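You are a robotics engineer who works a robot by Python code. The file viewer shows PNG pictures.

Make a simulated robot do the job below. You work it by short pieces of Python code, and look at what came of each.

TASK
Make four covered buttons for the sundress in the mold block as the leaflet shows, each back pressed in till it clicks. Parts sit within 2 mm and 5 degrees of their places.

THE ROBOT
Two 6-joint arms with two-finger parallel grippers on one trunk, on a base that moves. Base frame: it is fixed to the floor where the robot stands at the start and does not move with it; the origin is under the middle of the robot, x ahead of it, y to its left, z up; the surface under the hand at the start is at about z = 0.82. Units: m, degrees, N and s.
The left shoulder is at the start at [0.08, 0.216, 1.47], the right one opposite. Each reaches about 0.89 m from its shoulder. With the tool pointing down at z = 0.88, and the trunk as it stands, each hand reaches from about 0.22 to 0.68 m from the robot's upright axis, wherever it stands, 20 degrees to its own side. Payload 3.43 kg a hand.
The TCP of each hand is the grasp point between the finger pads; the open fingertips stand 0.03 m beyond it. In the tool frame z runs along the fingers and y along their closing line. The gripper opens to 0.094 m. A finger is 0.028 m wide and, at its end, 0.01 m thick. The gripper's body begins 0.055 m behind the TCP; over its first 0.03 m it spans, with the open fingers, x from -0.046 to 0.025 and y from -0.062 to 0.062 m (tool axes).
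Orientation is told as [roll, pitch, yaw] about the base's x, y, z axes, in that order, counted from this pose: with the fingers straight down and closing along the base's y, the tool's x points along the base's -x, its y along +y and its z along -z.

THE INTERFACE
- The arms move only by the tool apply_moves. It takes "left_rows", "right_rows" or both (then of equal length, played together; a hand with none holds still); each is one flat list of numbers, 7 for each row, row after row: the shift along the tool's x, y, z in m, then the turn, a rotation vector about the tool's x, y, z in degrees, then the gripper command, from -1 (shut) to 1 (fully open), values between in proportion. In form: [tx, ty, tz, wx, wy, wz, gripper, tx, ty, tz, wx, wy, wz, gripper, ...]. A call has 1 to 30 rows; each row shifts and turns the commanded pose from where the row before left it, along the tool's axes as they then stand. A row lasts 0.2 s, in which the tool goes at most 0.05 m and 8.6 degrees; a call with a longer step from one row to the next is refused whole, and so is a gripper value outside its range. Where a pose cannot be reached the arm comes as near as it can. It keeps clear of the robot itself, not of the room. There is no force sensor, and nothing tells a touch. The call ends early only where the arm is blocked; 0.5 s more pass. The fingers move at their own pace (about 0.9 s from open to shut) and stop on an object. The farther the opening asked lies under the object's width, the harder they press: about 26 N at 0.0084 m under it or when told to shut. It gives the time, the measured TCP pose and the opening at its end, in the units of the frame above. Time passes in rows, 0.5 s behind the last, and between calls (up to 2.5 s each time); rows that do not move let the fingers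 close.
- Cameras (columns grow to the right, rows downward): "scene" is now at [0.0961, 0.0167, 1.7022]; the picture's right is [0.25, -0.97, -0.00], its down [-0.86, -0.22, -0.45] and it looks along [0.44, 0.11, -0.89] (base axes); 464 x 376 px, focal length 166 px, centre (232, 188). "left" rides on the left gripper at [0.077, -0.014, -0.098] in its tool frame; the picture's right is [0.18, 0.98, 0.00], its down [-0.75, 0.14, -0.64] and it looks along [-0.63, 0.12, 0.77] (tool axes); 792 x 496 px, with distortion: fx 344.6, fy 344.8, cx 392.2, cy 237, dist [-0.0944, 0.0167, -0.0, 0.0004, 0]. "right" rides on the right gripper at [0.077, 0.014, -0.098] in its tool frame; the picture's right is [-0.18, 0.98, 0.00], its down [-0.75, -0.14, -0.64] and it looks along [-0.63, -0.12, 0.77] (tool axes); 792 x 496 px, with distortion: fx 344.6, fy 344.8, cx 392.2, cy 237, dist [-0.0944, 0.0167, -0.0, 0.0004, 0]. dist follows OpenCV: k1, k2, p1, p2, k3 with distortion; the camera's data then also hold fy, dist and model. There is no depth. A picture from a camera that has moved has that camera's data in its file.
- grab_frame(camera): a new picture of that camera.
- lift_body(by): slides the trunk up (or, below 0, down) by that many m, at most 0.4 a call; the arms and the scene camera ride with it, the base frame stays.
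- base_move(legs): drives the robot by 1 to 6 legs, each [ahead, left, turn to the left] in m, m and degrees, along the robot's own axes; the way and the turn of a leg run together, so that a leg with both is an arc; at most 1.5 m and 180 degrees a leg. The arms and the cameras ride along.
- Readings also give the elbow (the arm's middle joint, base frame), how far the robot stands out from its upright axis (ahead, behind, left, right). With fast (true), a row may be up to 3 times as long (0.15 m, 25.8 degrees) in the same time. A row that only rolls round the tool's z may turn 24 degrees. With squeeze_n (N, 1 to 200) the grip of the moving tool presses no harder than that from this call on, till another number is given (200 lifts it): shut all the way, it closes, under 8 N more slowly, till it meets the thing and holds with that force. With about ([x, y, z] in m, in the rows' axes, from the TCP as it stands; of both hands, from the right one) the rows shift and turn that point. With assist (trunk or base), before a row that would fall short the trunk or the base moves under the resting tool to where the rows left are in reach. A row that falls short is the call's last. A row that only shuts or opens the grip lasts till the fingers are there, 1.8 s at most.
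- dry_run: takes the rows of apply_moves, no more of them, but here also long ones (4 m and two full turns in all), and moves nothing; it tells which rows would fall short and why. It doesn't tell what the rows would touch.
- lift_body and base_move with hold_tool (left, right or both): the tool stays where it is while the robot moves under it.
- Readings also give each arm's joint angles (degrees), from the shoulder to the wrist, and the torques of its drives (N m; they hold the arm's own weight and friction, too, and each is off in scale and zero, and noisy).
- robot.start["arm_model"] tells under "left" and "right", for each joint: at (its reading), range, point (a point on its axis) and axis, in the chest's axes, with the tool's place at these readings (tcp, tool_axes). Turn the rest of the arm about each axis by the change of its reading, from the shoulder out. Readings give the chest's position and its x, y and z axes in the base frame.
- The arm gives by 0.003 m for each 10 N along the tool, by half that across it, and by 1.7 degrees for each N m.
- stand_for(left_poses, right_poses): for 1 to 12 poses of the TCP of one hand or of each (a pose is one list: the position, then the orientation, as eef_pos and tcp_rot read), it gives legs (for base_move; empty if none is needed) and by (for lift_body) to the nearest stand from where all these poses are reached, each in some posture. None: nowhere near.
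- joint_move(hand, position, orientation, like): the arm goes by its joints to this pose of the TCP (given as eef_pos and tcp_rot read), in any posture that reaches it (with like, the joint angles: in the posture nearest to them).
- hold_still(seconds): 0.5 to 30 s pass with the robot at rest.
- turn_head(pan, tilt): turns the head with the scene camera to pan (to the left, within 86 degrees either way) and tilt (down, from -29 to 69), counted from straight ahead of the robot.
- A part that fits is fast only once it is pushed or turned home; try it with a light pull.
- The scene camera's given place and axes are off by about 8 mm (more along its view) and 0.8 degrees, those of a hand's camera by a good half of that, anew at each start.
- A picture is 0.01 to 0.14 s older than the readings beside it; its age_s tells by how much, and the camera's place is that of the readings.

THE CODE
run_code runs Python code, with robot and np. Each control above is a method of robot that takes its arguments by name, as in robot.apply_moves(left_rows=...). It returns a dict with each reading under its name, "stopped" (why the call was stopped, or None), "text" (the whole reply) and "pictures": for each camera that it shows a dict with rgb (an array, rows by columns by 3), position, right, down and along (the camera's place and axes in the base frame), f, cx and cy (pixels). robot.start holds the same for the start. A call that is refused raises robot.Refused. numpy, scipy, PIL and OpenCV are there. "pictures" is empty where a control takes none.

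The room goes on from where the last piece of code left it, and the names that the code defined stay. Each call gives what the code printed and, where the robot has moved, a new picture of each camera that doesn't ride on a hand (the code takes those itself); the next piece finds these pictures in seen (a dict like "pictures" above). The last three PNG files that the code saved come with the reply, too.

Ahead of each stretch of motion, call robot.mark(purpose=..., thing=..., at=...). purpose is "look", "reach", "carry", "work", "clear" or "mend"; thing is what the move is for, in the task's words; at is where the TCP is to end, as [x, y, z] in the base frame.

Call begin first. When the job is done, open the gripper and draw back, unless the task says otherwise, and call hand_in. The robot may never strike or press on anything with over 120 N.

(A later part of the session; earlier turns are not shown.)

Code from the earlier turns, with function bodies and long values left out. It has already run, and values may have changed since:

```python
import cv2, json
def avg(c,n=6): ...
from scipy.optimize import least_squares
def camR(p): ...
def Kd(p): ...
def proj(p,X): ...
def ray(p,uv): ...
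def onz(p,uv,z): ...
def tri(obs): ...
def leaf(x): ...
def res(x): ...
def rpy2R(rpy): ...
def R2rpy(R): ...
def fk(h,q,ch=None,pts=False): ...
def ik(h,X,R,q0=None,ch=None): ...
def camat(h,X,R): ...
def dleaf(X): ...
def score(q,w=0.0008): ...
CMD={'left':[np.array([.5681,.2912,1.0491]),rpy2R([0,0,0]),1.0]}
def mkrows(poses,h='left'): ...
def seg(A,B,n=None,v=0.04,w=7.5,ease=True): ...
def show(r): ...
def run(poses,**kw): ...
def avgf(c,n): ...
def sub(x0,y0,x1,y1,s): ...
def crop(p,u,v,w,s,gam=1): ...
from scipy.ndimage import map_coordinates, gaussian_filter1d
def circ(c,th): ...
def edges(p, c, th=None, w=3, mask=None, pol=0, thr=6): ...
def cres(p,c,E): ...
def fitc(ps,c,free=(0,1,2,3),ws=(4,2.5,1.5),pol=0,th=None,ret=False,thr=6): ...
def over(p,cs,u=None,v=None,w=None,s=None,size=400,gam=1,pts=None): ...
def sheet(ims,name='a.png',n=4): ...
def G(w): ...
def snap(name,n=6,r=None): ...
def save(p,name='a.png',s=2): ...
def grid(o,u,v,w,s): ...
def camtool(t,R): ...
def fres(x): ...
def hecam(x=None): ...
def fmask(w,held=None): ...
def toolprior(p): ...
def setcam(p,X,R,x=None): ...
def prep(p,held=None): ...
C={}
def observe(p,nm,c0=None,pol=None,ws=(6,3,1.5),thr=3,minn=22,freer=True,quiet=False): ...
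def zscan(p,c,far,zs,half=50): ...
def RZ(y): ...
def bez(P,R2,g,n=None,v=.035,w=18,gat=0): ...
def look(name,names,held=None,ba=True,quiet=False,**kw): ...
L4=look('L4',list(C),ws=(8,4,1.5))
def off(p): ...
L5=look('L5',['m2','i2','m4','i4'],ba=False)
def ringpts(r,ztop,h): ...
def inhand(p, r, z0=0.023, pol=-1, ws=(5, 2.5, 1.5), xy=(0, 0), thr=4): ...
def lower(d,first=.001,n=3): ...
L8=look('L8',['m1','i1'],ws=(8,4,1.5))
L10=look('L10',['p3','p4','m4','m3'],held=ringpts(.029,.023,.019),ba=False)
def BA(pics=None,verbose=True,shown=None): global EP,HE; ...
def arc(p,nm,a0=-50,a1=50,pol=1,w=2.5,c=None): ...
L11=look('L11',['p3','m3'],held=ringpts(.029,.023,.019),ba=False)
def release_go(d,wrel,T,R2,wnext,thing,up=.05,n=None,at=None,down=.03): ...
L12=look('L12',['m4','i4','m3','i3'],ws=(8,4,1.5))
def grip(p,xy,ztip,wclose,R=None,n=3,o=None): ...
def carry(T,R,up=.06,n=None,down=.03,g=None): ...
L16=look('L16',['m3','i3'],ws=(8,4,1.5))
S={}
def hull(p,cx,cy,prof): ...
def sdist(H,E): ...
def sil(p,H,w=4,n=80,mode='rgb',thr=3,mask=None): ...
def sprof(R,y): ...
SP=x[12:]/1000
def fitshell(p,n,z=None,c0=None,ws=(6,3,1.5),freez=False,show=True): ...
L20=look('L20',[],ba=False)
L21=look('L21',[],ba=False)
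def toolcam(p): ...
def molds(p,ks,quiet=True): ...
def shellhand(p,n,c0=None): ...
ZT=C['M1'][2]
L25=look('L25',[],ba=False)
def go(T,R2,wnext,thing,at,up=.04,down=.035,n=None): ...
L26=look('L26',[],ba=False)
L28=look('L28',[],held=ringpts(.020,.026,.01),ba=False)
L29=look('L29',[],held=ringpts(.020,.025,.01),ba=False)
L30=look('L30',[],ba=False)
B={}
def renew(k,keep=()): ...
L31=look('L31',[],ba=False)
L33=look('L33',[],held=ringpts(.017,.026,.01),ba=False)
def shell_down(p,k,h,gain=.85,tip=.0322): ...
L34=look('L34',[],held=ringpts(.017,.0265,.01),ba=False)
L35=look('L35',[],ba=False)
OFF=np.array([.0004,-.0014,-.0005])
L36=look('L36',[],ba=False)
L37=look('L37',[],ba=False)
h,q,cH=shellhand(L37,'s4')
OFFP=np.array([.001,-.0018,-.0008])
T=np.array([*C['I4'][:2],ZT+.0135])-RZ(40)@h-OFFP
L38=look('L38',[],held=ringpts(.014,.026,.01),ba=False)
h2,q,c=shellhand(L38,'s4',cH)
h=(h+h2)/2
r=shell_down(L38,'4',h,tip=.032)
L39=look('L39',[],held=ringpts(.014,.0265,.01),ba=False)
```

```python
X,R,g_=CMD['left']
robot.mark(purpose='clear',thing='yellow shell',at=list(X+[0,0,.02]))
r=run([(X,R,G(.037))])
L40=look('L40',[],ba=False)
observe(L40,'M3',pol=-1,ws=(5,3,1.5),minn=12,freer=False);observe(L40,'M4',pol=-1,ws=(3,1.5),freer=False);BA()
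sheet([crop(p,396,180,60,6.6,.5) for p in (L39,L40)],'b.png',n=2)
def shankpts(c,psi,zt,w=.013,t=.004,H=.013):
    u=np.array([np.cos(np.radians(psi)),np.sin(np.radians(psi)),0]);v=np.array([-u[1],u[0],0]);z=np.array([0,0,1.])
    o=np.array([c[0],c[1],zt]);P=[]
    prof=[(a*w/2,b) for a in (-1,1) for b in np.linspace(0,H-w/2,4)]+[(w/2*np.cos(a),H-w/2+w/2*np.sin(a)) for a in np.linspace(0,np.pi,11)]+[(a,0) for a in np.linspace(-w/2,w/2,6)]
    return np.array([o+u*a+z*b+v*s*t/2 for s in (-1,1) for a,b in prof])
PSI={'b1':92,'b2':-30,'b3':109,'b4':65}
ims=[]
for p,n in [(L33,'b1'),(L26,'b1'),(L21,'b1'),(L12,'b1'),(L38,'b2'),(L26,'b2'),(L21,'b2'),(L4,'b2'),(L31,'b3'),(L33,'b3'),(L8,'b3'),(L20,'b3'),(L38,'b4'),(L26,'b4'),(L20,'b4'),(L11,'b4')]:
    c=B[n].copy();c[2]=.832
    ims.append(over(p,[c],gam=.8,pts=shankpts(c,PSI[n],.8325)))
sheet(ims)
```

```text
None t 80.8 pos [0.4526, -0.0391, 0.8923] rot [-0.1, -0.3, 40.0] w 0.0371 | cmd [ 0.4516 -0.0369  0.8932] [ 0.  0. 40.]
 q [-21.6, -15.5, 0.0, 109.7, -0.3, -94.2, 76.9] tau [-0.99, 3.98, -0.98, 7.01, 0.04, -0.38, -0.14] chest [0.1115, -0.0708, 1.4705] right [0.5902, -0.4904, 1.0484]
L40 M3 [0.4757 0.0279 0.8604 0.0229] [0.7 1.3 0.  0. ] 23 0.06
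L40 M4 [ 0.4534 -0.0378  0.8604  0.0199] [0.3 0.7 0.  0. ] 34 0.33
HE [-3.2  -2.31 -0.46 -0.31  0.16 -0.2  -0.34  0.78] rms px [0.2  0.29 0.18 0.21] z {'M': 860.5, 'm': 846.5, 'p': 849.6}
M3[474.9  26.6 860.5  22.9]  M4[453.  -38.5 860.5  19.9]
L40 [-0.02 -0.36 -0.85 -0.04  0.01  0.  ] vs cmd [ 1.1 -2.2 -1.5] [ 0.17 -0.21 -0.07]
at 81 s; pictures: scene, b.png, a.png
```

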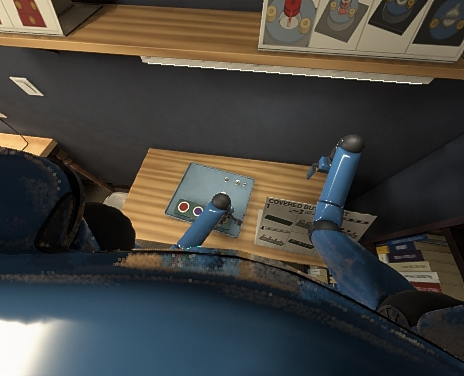

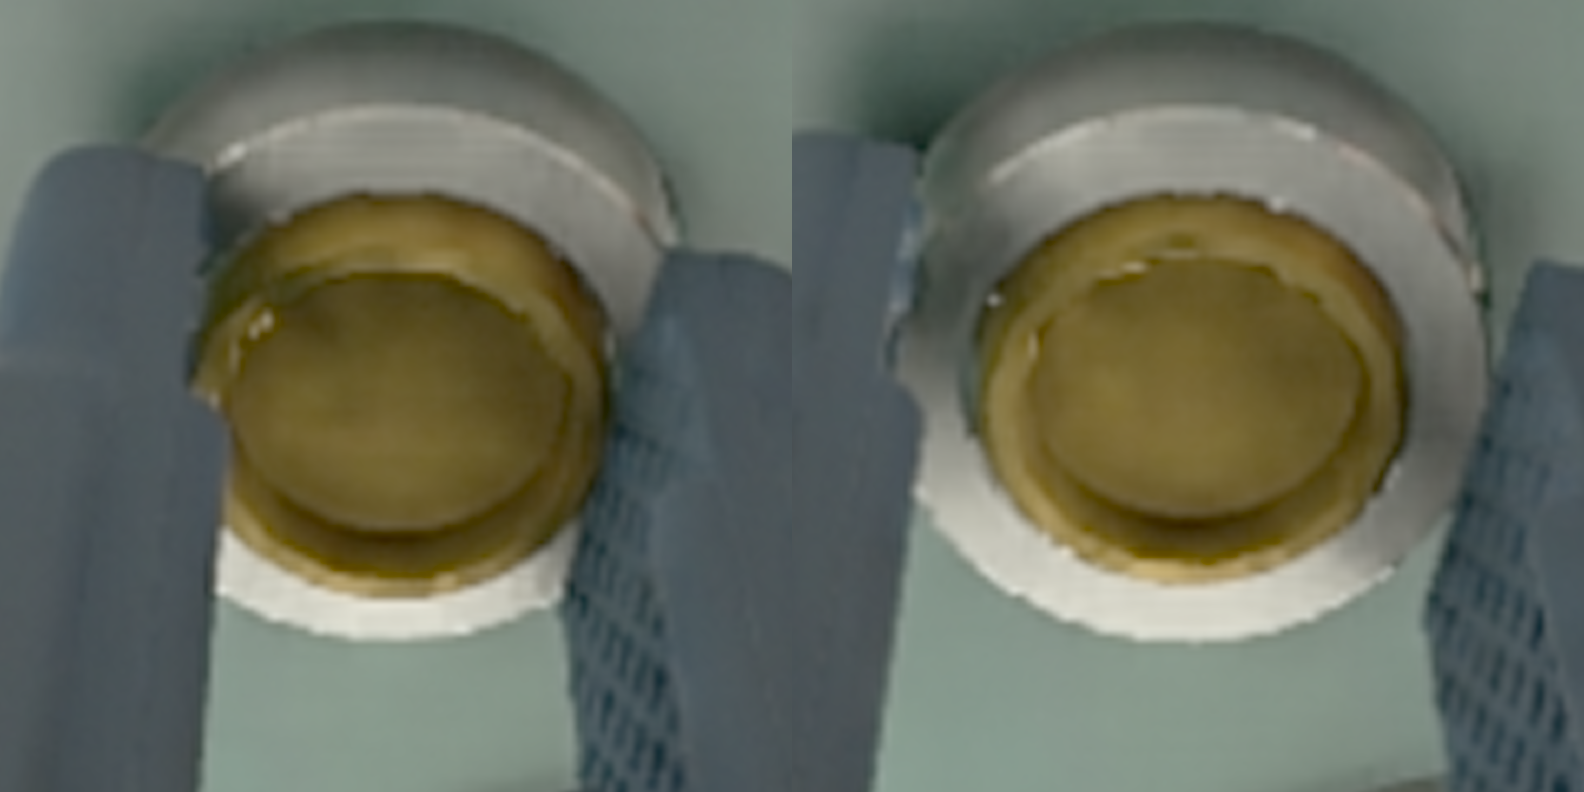

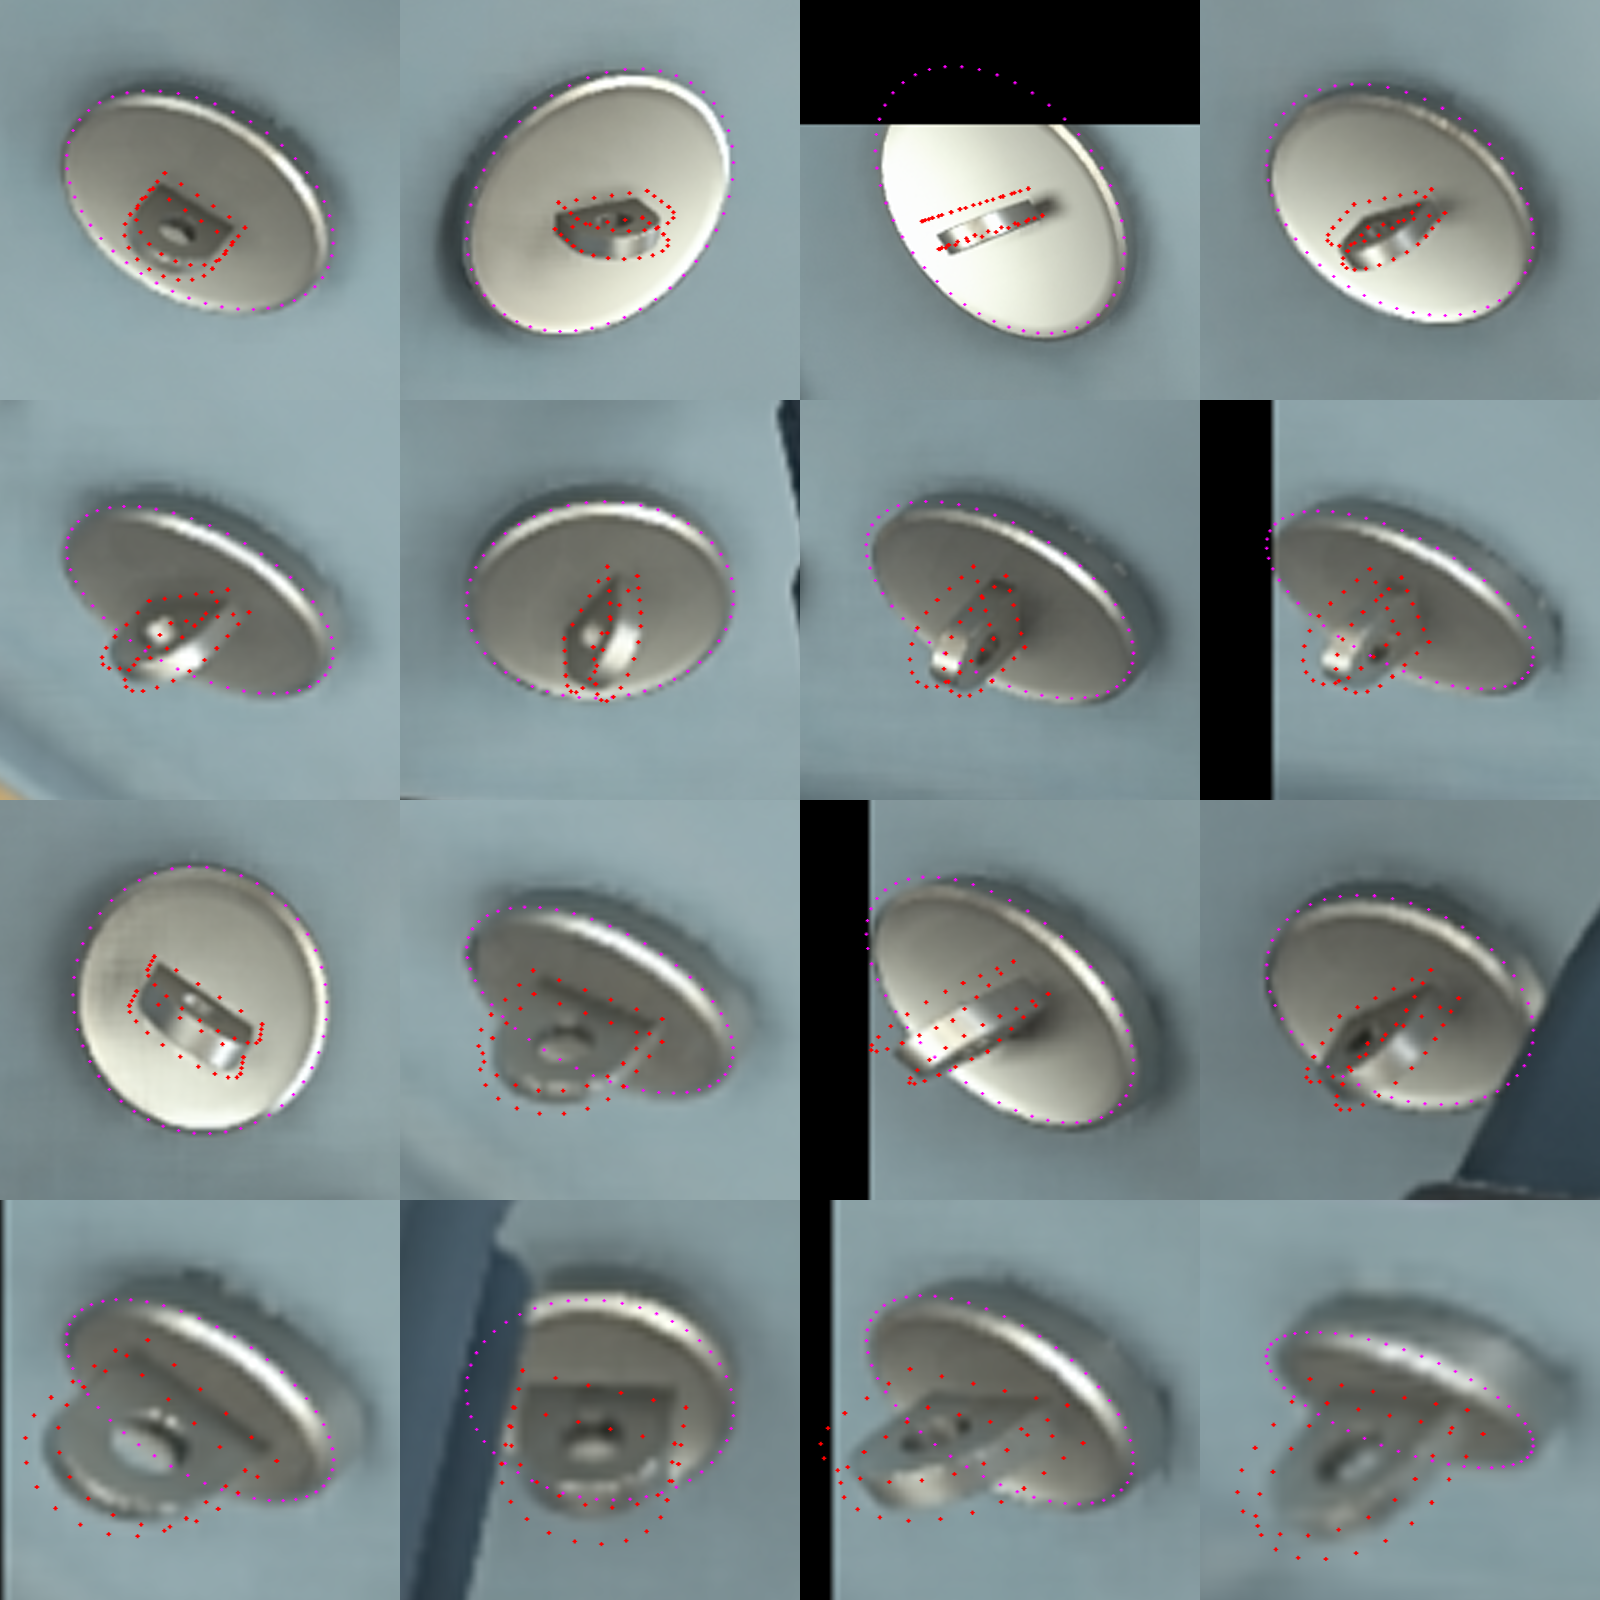

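```python
zs=np.arange(-.011,.002,.0001)
for p,n in [(L12,'s1'),(L16,'s1'),(L12,'s2'),(L16,'s2'),(L11,'s2'),(L8,'s3'),(L26,'s3'),(L26,'s4'),(L8,'s4')]:
    c=S[n].copy();c[2]=.83705;c[3]=round(c[3]*1000)/1000-.003
    print(p['name'],n,[(float(a),b) for a,b in zscan(p,c,True,zs,40)])
BN=['b1','b2','b3','b4']
def bprof(R,y): return [(R,y[0]),(R,y[1]),(R-y[2],y[3])]
def shmask(p,c,psi,zt):
    m=p['mask'].copy();cv2.fillConvexPoly(m,cv2.convexHull(proj(p,shankpts(c,psi,zt,.015,.006,.0145)).round().astype(np.int32)),0);return cv2.erode(m,np.ones((3,3),np.uint8))
PSI['b4']=60
x=np.r_[np.concatenate([B[n][[0,1,3]]*1000 for n in BN]),[828,831.2,1,832.3]]
use=[L4,L5,L8,L10,L11,L12,L20,L21,L26,L31,L33,L38]
for w in (2.5,1.5):
    obs=[]
    for i,n in enumerate(BN):
        for p in use:
            c=x[3*i:3*i+3]/1000
            if (np.r_[c[:2],.83]-p['position'])@p['along']/np.linalg.norm(np.r_[c[:2],.83]-p['position'])<.55: continue
            E=sil(p,hull(p,c[0],c[1],bprof(c[2],x[12:]/1000)),w=w,n=60,mask=shmask(p,c,PSI[n],.8323),thr=4)
            if len(E)>20: obs.append((i,p,E))
    x0=x.copy()
    def f(x): return np.concatenate([sdist(hull(p,*x[3*i:3*i+2]/1000,bprof(x[3*i+2]/1000,x[12:]/1000)),E) for i,p,E in obs]+[(x[12:]-x0[12:])*.5])
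    s=least_squares(f,x,loss='cauchy',f_scale=.5,diff_step=1e-5,max_nfev=15);x=s.x
    print(x[:12].reshape(4,3).round(2),x[12:].round(2),np.median(abs(s.fun)),len(obs))
BP=x[12:]/1000
for i,n in enumerate(BN): B[n]=np.array([x[3*i],x[3*i+1],x[15],x[3*i+2]])/1000
ims=[]
for p,n in [(L33,'b1'),(L26,'b1'),(L11,'b1'),(L12,'b1'),(L38,'b2'),(L26,'b2'),(L21,'b2'),(L4,'b2'),(L31,'b3'),(L33,'b3'),(L8,'b3'),(L5,'b3'),(L38,'b4'),(L26,'b4'),(L20,'b4'),(L11,'b4')]:
    c=B[n];ims.append(over(p,[[c[0],c[1],z,r_] for r_,z in bprof(c[3],BP)],gam=.8,pts=shankpts(c,PSI[n],c[2],.012,.003,.012)))
sheet(ims)
```

```text
L12 s1 [(-5.1, 2.4), (1.7, 5.4)]
L16 s1 [(-4.8, 5.2), (1.4, 9.3)]
L12 s2 [(-5.1, 4.6), (1.5, 9.4)]
L16 s2 [(-5.1, 3.3), (1.7, 6.5)]
L11 s2 [(-5.3, 4.7), (0.7, 10.5)]
L8 s3 [(-8.1, 0.7), (-7.7, 0.7), (-5.3, 1.4), (0.8, 2.8)]
L26 s3 [(-5.8, 3.7), (0.6, 9.4)]
L26 s4 [(-5.4, 6.8), (-3.7, 1.9), (0.1, 9.2), (1.2, 4.3)]
L8 s4 [(-9.6, 0.9), (-8.6, 1.0), (-8.3, 1.1), (-5.1, 1.9), (-2.2, 1.5), (1.1, 3.4)]
[[ 603.42  -31.02   19.1 ]
 [ 682.76 -116.69   16.41]
 [ 704.97  -49.7    13.31]
 [ 669.72 -158.11   10.53]] [827.71 831.2   -0.06 832.33] 0.48514231699302 27
[[ 603.73  -31.26   19.15]
 [ 682.85 -116.8    16.47]
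 [ 705.29  -49.63   13.55]
 [ 669.72 -158.23   10.57]] [827.63 831.19   0.04 832.27] 0.4041425475923006 26
at 81 s; pictures: a.png
```

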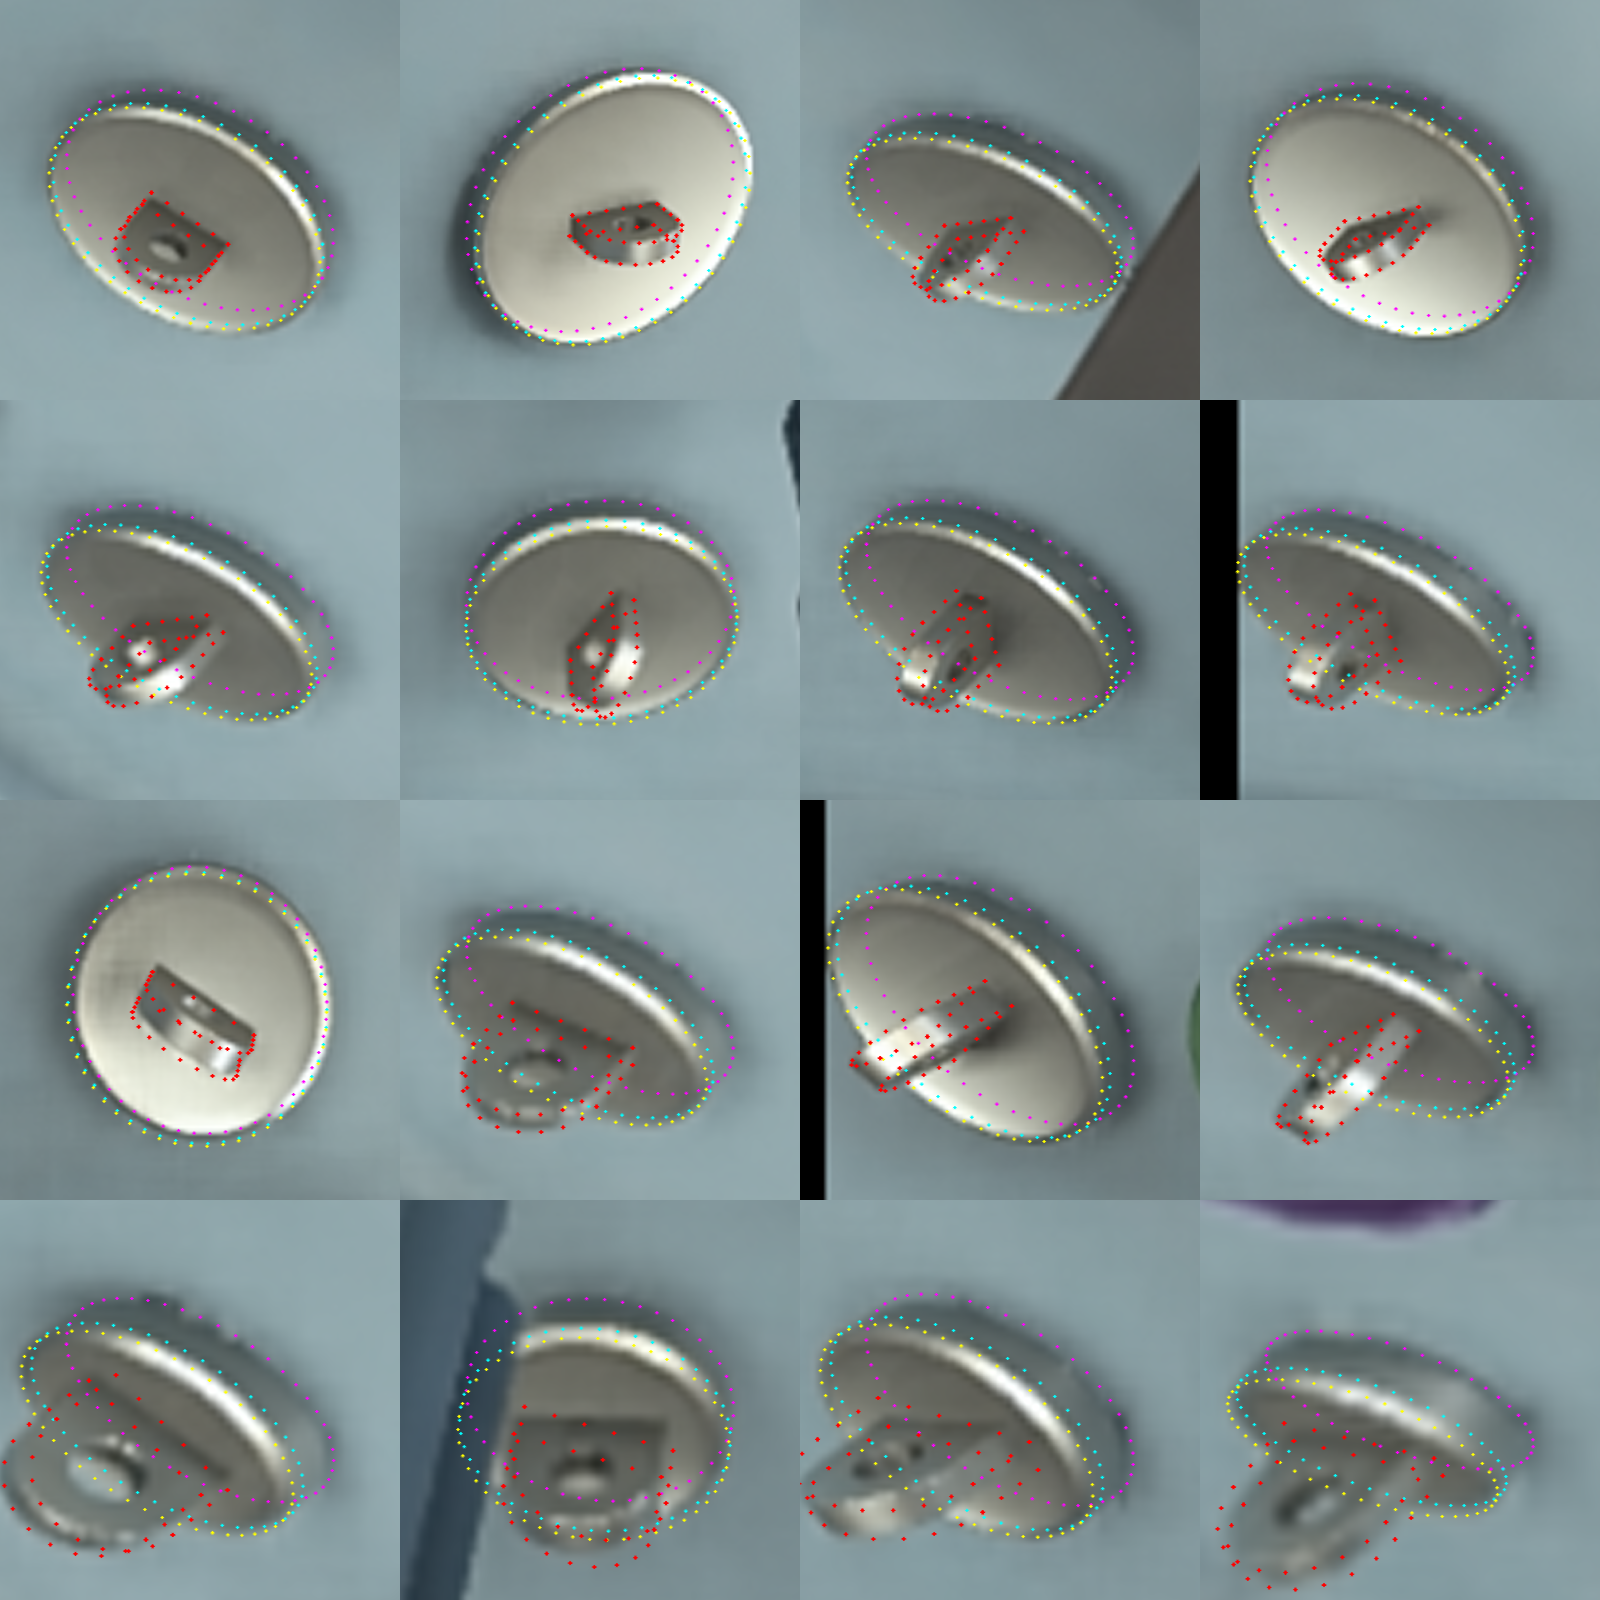

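```python
for n,r_ in zip(BN,(.0195,.0165,.0135,.0105)): B[n][3]=r_
OFF=np.array([.001,-.0018,-.0005])
T=np.array([*B['b1'][:2],.886])-OFF
r=go(T,RZ(92),.037,'back (largest)',[*B['b1'][:2],.866],down=.03,up=.03)
L41=look('L41',[],ba=False);print(off(L41));save(L41)
c=B['b1'];sheet([over(L41,[[c[0],c[1],z,r_] for r_,z in bprof(c[3],BP)],gam=.8,size=1000,pts=shankpts(c,PSI['b1'],c[2],.012,.003,.012))],'b.png',n=1)
```

```text
None t 83.4 pos [0.6047, -0.0312, 0.8868] rot [0.0, 0.0, 92.1] w 0.0371 | cmd [ 0.6027 -0.0295  0.8865] [ 0.  0. 92.]
 q [-6.7, 5.0, 0.0, 88.0, 0.1, -92.9, 114.2] tau [-1.78, 9.5, -0.83, 7.81, 0.02, -0.4, -0.13] chest [0.1119, -0.0708, 1.4705] right [0.5904, -0.4903, 1.0483]
[ 0.0023 -0.0011  0.    ]
at 83 s; pictures: scene, a.png, b.png
```

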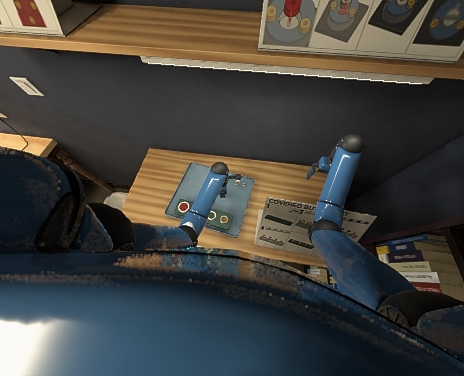

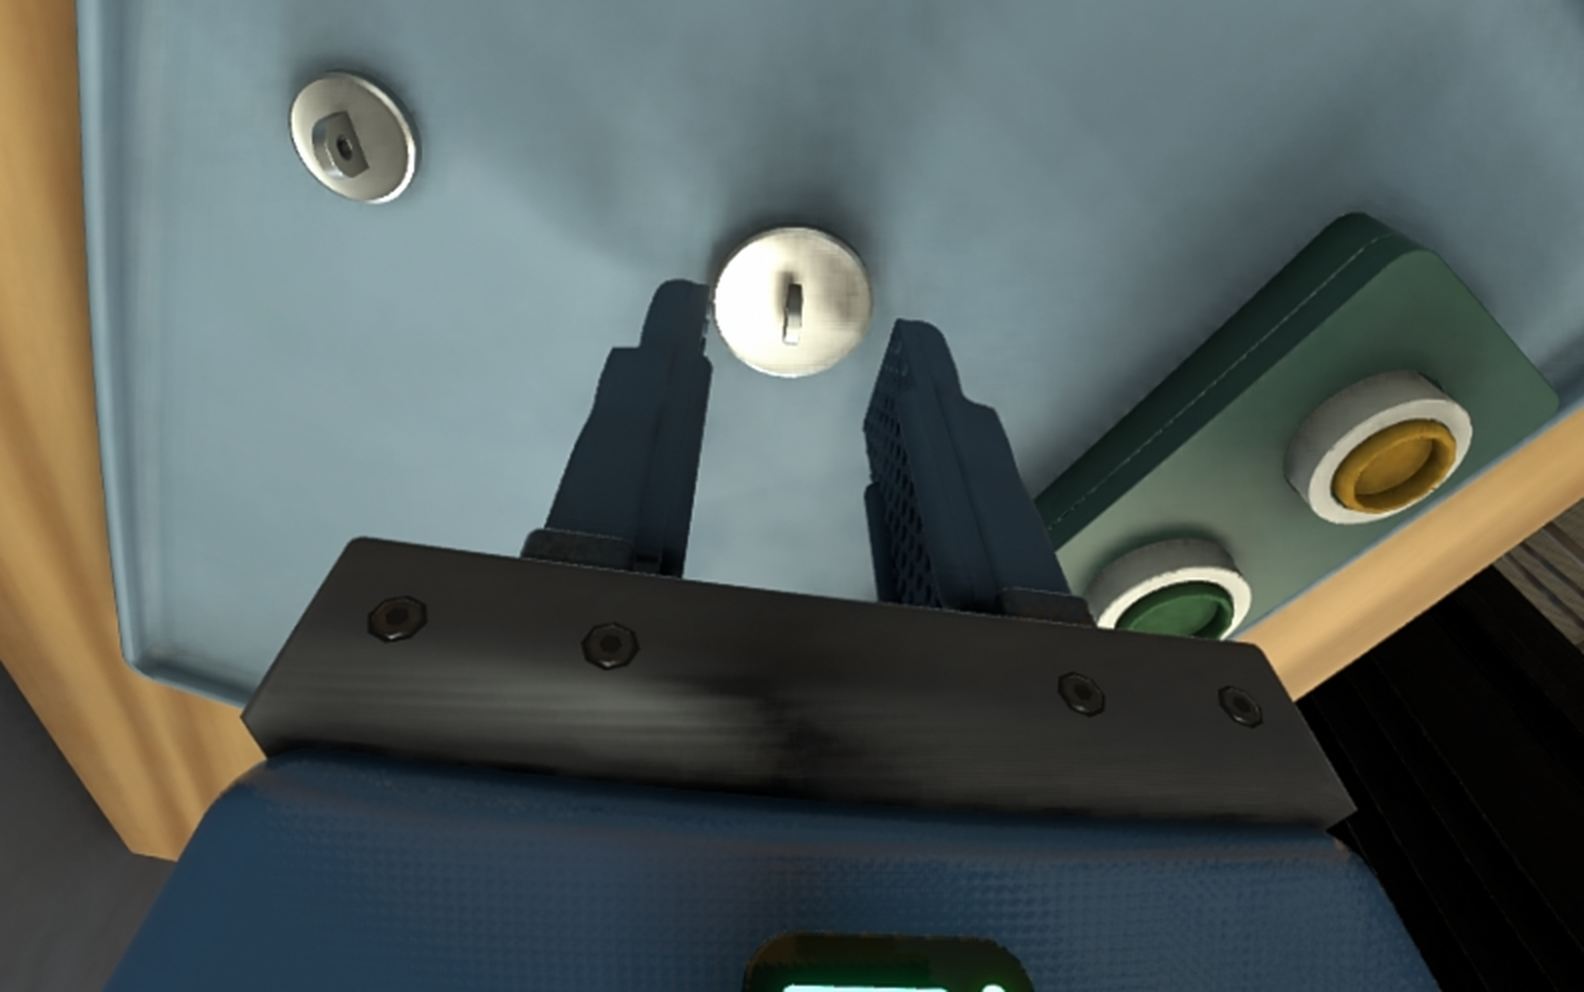

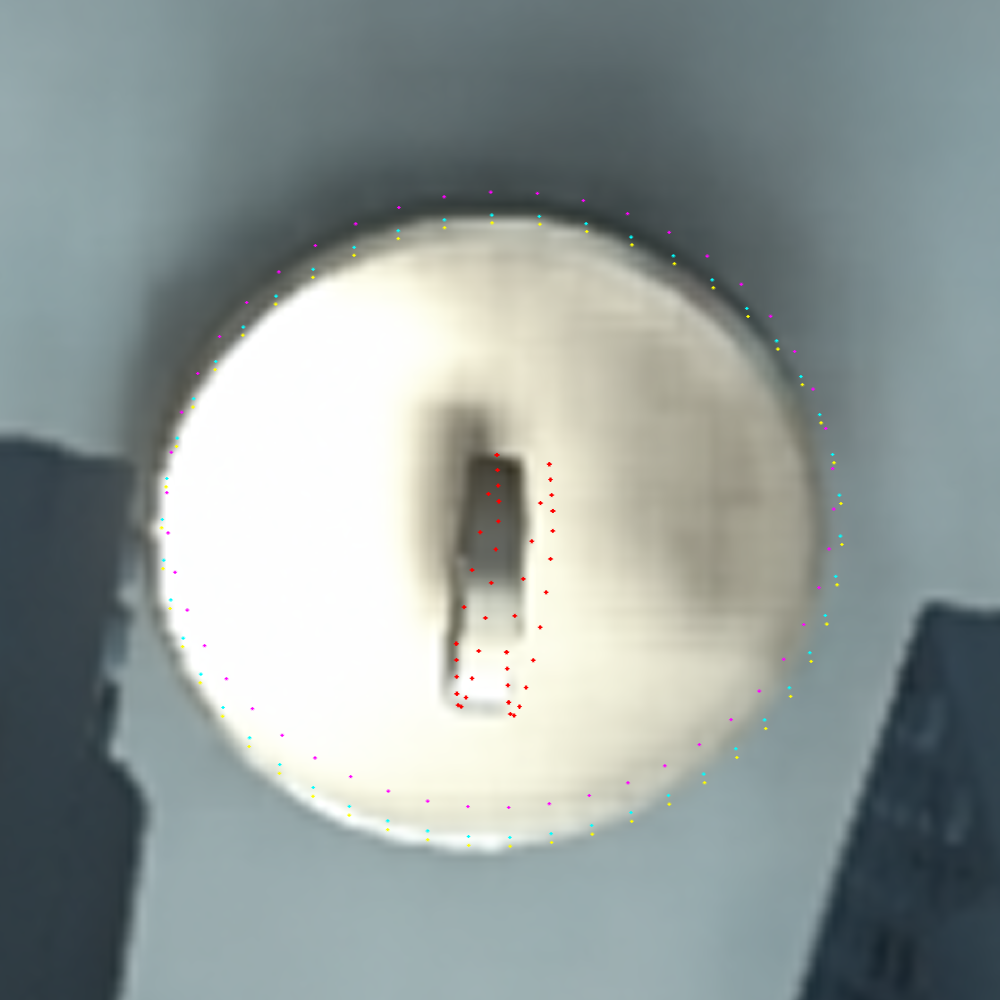

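```python
ZB=.8323
def fitback(p,n,c0=None,ws=(4,2,1.2),show=True,free=(0,1)):
    c=(B[n] if c0 is None else c0).copy();c[2]-=.0007;c[3]-=.00015
    q=dict(p);q['mask']=shmask(p,c,PSI[n],c[2]+.0007)
    c,info=fitc([q],c,free=free,ws=ws,pol=-1,thr=4);c[2]+=.0007;c[3]+=.00015
    if show: print(n,p.get('name'),(c*1000).round(2),info)
    return c,info
def psiscore(p,c,psis):
    g_=p['rgb'].astype(np.float32).mean(2);out=[]
    for ps in psis:
        P=proj(p,shankpts(c,ps,c[2],.012,.003,.012));H=P[cv2.convexHull(P.astype(np.float32),returnPoints=False)[:,0]]
        a=H;b=np.roll(H,-1,0);L=np.linalg.norm(b-a,axis=1);sc=0
        for a_,b_,l in zip(a,b,L):
            if l<1e-6: continue
            t=(b_-a_)/l;nn=np.array([t[1],-t[0]]);k=max(1,int(l*2));Q=a_+(b_-a_)*((np.arange(k)+.5)/k)[:,None]
            f=lambda Q:map_coordinates(g_,[Q[:,1]-.5,Q[:,0]-.5],order=1)
            sc+=np.sqrt(np.abs(f(Q+.7*nn)-f(Q-.7*nn))).mean()*l
        out.append(sc/L.sum())
    return np.array(out)
for n,ps in [('b1',[L41,L33,L26,L21,L20,L12,L4]),('b2',[L41,L38,L26,L21,L20]),('b3',[L31,L33,L8,L20,L4]),('b4',[L38,L26,L20,L12])]:
    psis=PSI[n]+np.arange(-16,16.1,1);tot=0;bs=[]
    for p in ps:
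        c,info=fitback(p,n,show=False);s_=psiscore(p,c,psis);tot=tot+s_;bs.append((p['name'],float(psis[s_.argmax()]),((c-B[n])[:2]*1000).round(1).tolist()))
    print(n,psis[tot.argmax()],bs)
c,_=fitback(L41,'b1');fitback(L41,'b1',free=(0,1,2))
sheet([over(L41,[c],gam=1.5,size=700,pts=shankpts(c,ps,c[2],.012,.003,.012)) for ps in (95,99)],'b.png',n=2)
```

```text
b1 95.0 [('L41', 89.0, [1.5, 0.9]), ('L33', 97.0, [0.6, 0.3]), ('L26', 97.0, [-0.3, 0.3]), ('L21', 98.0, [0.3, -0.1]), ('L20', 94.0, [0.4, -0.5]), ('L12', 97.0, [0.6, -0.3]), ('L4', 97.0, [0.3, -0.7])]
Traceback (most recent call last):
  File "code60", line 24, in <module>
    c,info=fitback(p,n,show=False);s_=psiscore(p,c,psis);tot=tot+s_;bs.append((p['name'],float(psis[s_.argmax()]),((c-B[n])[:2]*1000).round(1).tolist()))
           ~~~~~~~^^^^^^^^^^^^^^^^
  File "code60", line 6, in fitback
    c,info=fitc([q],c,free=free,ws=ws,pol=-1,thr=4);c[2]+=.0007;c[3]+=.00015
           ~~~~^^^^^^^^^^^^^^^^^^^^^^^^^^^^^^^^^^^^
  File "code15", line 35, in fitc
    s=least_squares(f,c[free]*1000,loss='cauchy',f_scale=.4);c[free]=s.x/1000
  File "code15", line 34, in f
    cc=c.copy();cc[free]=x/1000;return np.concatenate([cres(p,cc,E) for p,E in zip(ps,Es) if len(E)>0])
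                                       ~~~~~~~~~~~~~~^^^^^^^^^^^^^^^^^^^^^^^^^^^^^^^^^^^^^^^^^^^^^^^^^^
ValueError: need at least one array to concatenate
at 83 s; pictures: none, as the robot has not moved
```

```python
PSI['b1']=97
for n,ps in [('b2',[L41,L38,L26,L21,L20]),('b3',[L31,L33,L8,L20,L4]),('b4',[L38,L26,L20,L12])]:
    psis=PSI[n]+np.arange(-16,16.1,1);tot=0;bs=[]
    for p in ps:
        try: c,info=fitback(p,n,show=False,ws=(2,1.2))
        except Exception: c=B[n]
        s_=psiscore(p,c,psis);tot=tot+s_;bs.append((p['name'],float(psis[s_.argmax()]),((c-B[n])[:2]*1000).round(1).tolist()))
    print(n,psis[tot.argmax()],bs)
c,_=fitback(L41,'b1');fitback(L41,'b1',free=(0,1,2))
sheet([over(L41,[c],gam=1.5,size=700,pts=shankpts(c,ps,c[2],.012,.003,.012)) for ps in (95,99)],'b.png',n=2)
```

```text
b2 -40.0 [('L41', -46.0, [0.0, 0.0]), ('L38', -39.0, [0.3, 0.0]), ('L26', -38.0, [-0.9, 0.2]), ('L21', -41.0, [0.1, -0.3]), ('L20', -41.0, [0.3, -0.5])]
b3 107.0 [('L31', 108.0, [-1.0, -0.1]), ('L33', 106.0, [0.3, 0.0]), ('L8', 106.0, [0.1, -0.7]), ('L20', 106.0, [0.2, -0.6]), ('L4', 107.0, [0.2, -0.6])]
b4 76.0 [('L38', 60.0, [0.3, -0.2]), ('L26', 76.0, [-0.8, 0.0]), ('L20', 76.0, [0.1, -0.9]), ('L12', 76.0, [0.3, -0.5])]
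b1 L41 [605.24 -30.36 832.27  19.5 ] ([51], 0.2)
b1 L41 [604.35 -29.03 829.83  19.5 ] ([73], 0.27)
at 83 s; pictures: b.png
```

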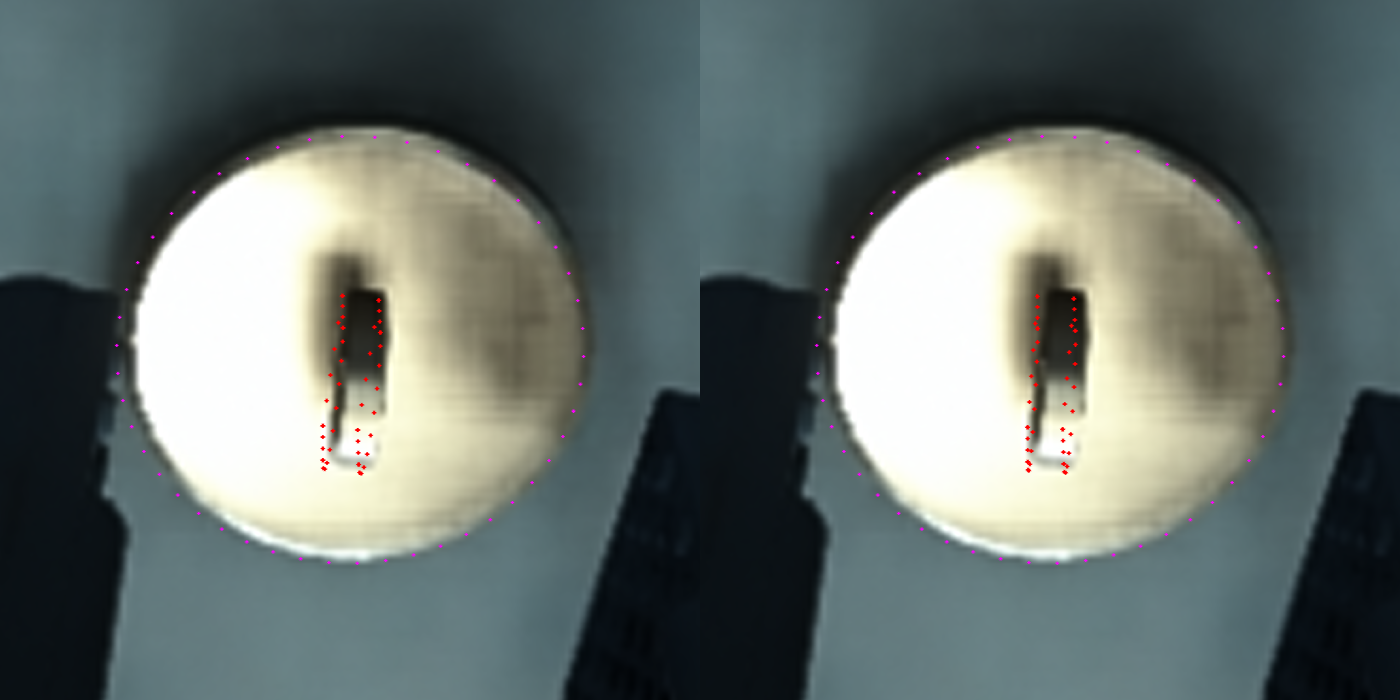

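```python
PSI.update(b1=98,b2=-39.5,b3=107,b4=70)
def gripback(p,xy,yaw,oz=-.0005,z=.866,dxy=(0,0)):
    o=off(p)*[1,1,0]+[dxy[0],dxy[1],oz];T=np.array([*xy,z])-o;R=RZ(yaw)
    P=bez([T+[0,0,.012],T],R,G(.016),n=4)
    return run(P+[(T,R,G(.016)),(T,R,-1.0)])
r=gripback(L41,(.60445,-.0309),98,dxy=(-.0003,-.0002))
L42=look('L42',[],ba=False);save(L42)
q=toolcam(L42);cB=np.array([0,0,-.0337,.0195])
sheet([over(q,[cB],gam=1.,size=900,pts=shankpts(cB,0,cB[2],.012,.003,.012))],'b.png',n=1)
```

```text
None t 85.1 pos [0.6031, -0.0317, 0.8669] rot [-0.3, 0.0, 97.8] w 0.002 | cmd [ 0.6024 -0.0296  0.8665] [ 0.  0. 98.]
 q [-6.9, 5.0, 0.0, 84.3, -0.1, -89.0, 120.2] tau [-1.42, 9.82, -0.96, 7.21, 0.03, -0.45, -0.09] chest [0.1116, -0.0708, 1.4705] right [0.5903, -0.4903, 1.0484]
at 85 s; pictures: scene, a.png, b.png
```

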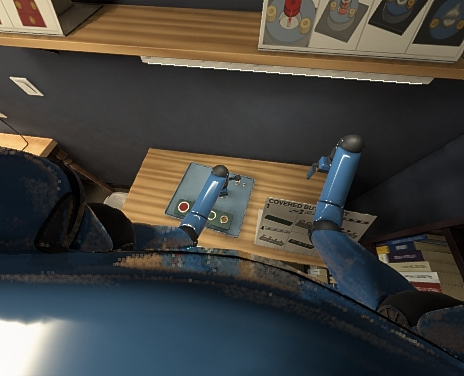

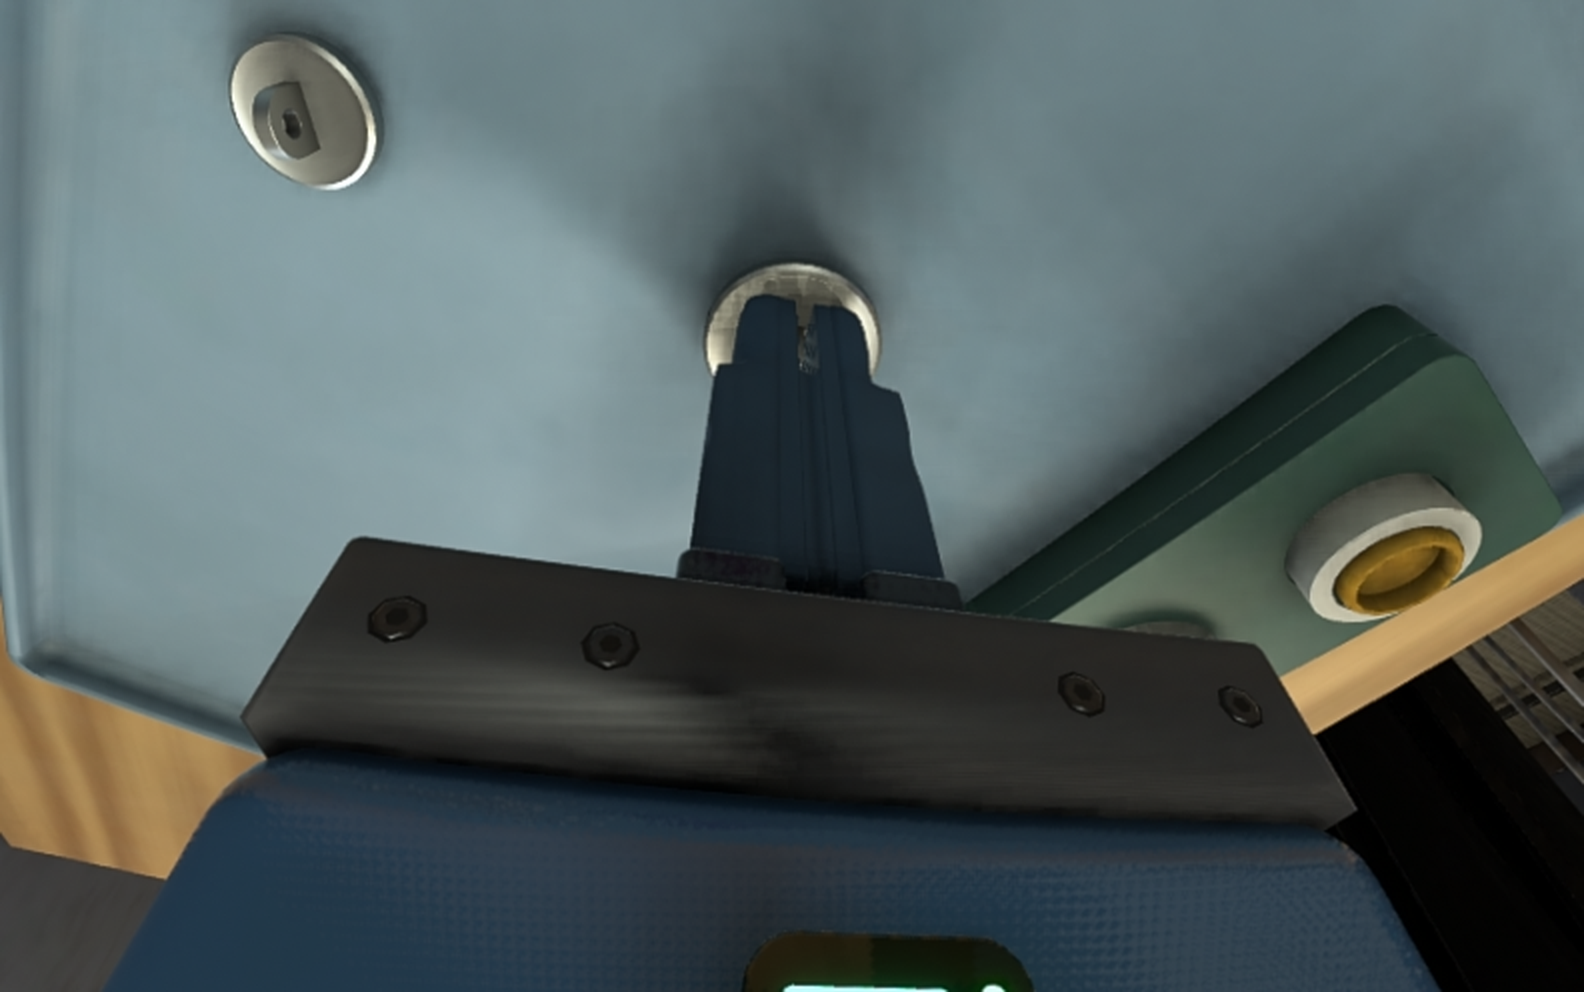

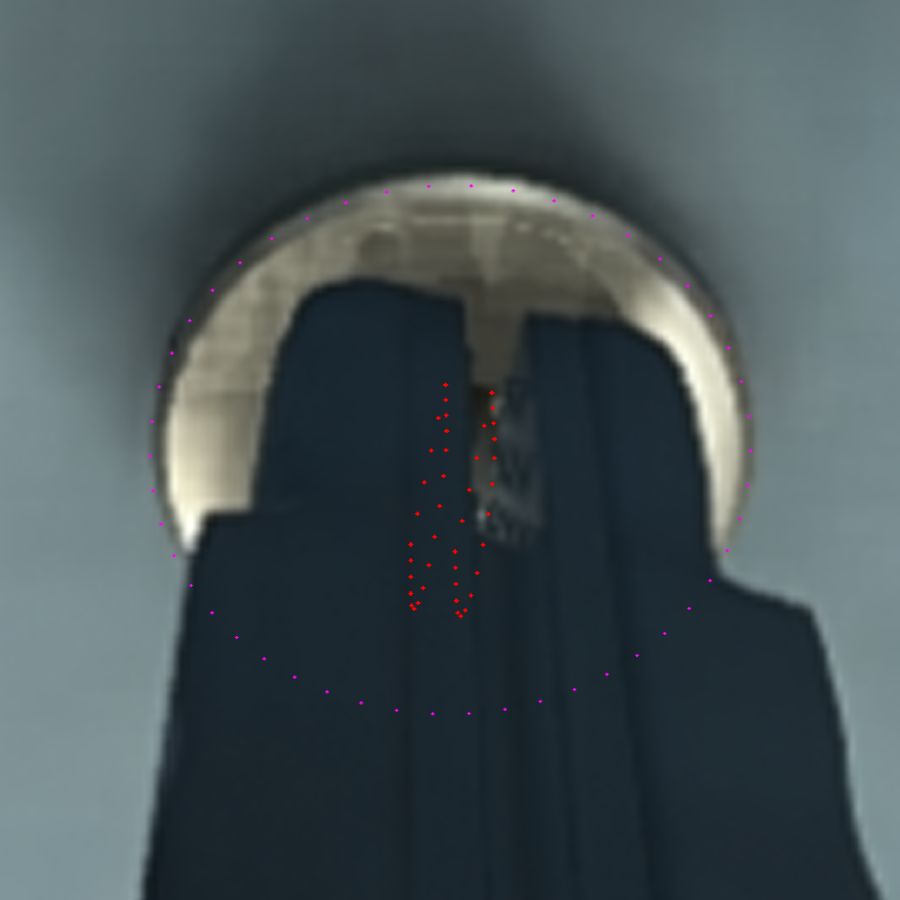

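```python
for p in (L41,L42):
    observe(p,'M4',pol=-1,ws=(4,2,1.2),freer=False);observe(p,'M3',pol=-1,ws=(4,2,1.2),freer=False)
BA()
def upprof(R,zt): return [(R,zt-.0033),(R,zt-SP[5]+SP[3]),(R-SP[4],zt)]
def seated(k,ps,zt=None,c0=None,show=True,far=100):
    R_=S['s'+k][3];x=np.r_[C['M'+k][:2],C['M'+k][2]+.0035 if zt is None else zt]*1000 if c0 is None else c0[:3]*1000
    for w in (2,1.2):
        obs=[]
        for p in ps:
            E=sil(p,hull(p,x[0]/1000,x[1]/1000,upprof(R_,x[2]/1000)),w=w,n=90,thr=8)
            if len(E)==0: continue
            Q=onz(p,E,x[2]/1000)[:,:2]-x[:2]/1000;d=x[:2]/1000-p['position'][:2];d/=np.linalg.norm(d)
            E=E[Q@d/np.linalg.norm(Q,axis=1)>np.cos(np.radians(far))]
            if len(E)>5: obs.append((p,E))
        def f(a): return np.concatenate([sdist(hull(p,a[0]/1000,a[1]/1000,upprof(R_,(a[2] if zt is None else x[2])/1000)),E) for p,E in obs])
        s=least_squares(f,x if zt is None else x[:2],loss='cauchy',f_scale=.5,jac='3-point');x[:len(s.x)]=s.x
    if show: print('shell',k,x.round(2),'rel mold',(x-C['M'+k][:3]*1000).round(2),'rel pocket',(x-C['p'+k][:3]*1000).round(2)[:2],[len(E) for _,E in obs],np.median(abs(s.fun)).round(2))
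    return np.r_[x/1000,R_]
SS={}
for k,ps in [('1',[L25,L28,L29,L30]),('2',[L30,L33,L34,L35]),('3',[L35,L38,L39,L40,L41]),('4',[L40,L41,L42])]:
    seated(k,ps,far=80);SS[k]=seated(k,ps,zt=C['M1'][2]+.0035,far=80)
sheet([over(p,[C['M'+k],C['I'+k]]+[[*SS[k][:2],z,r_] for r_,z in upprof(SS[k][3],SS[k][2])[1:]],gam=.7) for p,k in [(L25,'1'),(L28,'1'),(L30,'2'),(L35,'2'),(L35,'3'),(L41,'3'),(L40,'4'),(L41,'4')]])
```

```text
L41 M4 [ 0.4526 -0.0385  0.8605  0.0199] [-0.4  0.   0.   0. ] 71 0.28
L41 M3 [0.4745 0.0273 0.8605 0.0229] [-0.4  0.6  0.   0. ] 42 0.12
L42 M4 [ 0.452  -0.0383  0.8605  0.0199] [-0.9  0.3  0.   0. ] 49 0.34
HE [-3.3  -2.26 -0.32 -0.3   0.16 -0.2  -0.36  0.73] rms px [0.17 0.2  0.26 0.15] z {'M': 860.4, 'm': 846.4, 'p': 849.5}
M4[453.1 -38.6 860.4  20. ]
L42 [ 0.07 -0.05 -0.47  0.01 -0.04  0.  ] vs cmd [ 1.6 -1.5 -0.4] [ 0.   -0.33 -0.19]
shell 1 [524.8  177.38 864.41] rel mold [-0.34 -0.05  3.98] rel pocket [-0.44  0.37] [37, 36, 35, 31] 0.17
shell 1 [525.23 177.65 863.93] rel mold [0.1  0.23 3.5 ] rel pocket [-0.    0.65] [35, 36, 36, 31] 0.21
shell 2 [497.43  99.02 865.88] rel mold [-1.4  -0.04  5.44] rel pocket [-1.85 -0.18] [37] 0.07
shell 2 [498.94  98.82 863.93] rel mold [ 0.11 -0.24  3.5 ] rel pocket [-0.34 -0.38] [37] 0.13
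shell 3 [474.41  26.4  864.62] rel mold [-0.61 -0.25  4.18] rel pocket [-0.65 -0.78] [36, 8] 0.15
shell 3 [474.76  26.81 863.93] rel mold [-0.26  0.16  3.5 ] rel pocket [-0.3  -0.37] [37, 8] 0.11
shell 4 [452.73 -38.95 864.43] rel mold [-0.34 -0.39  4.  ] rel pocket [-0.1   0.26] [36, 29, 33] 0.21
shell 4 [452.78 -38.52 863.93] rel mold [-0.29  0.04  3.5 ] rel pocket [-0.05  0.7 ] [36, 32, 31] 0.32
at 85 s; pictures: a.png
```

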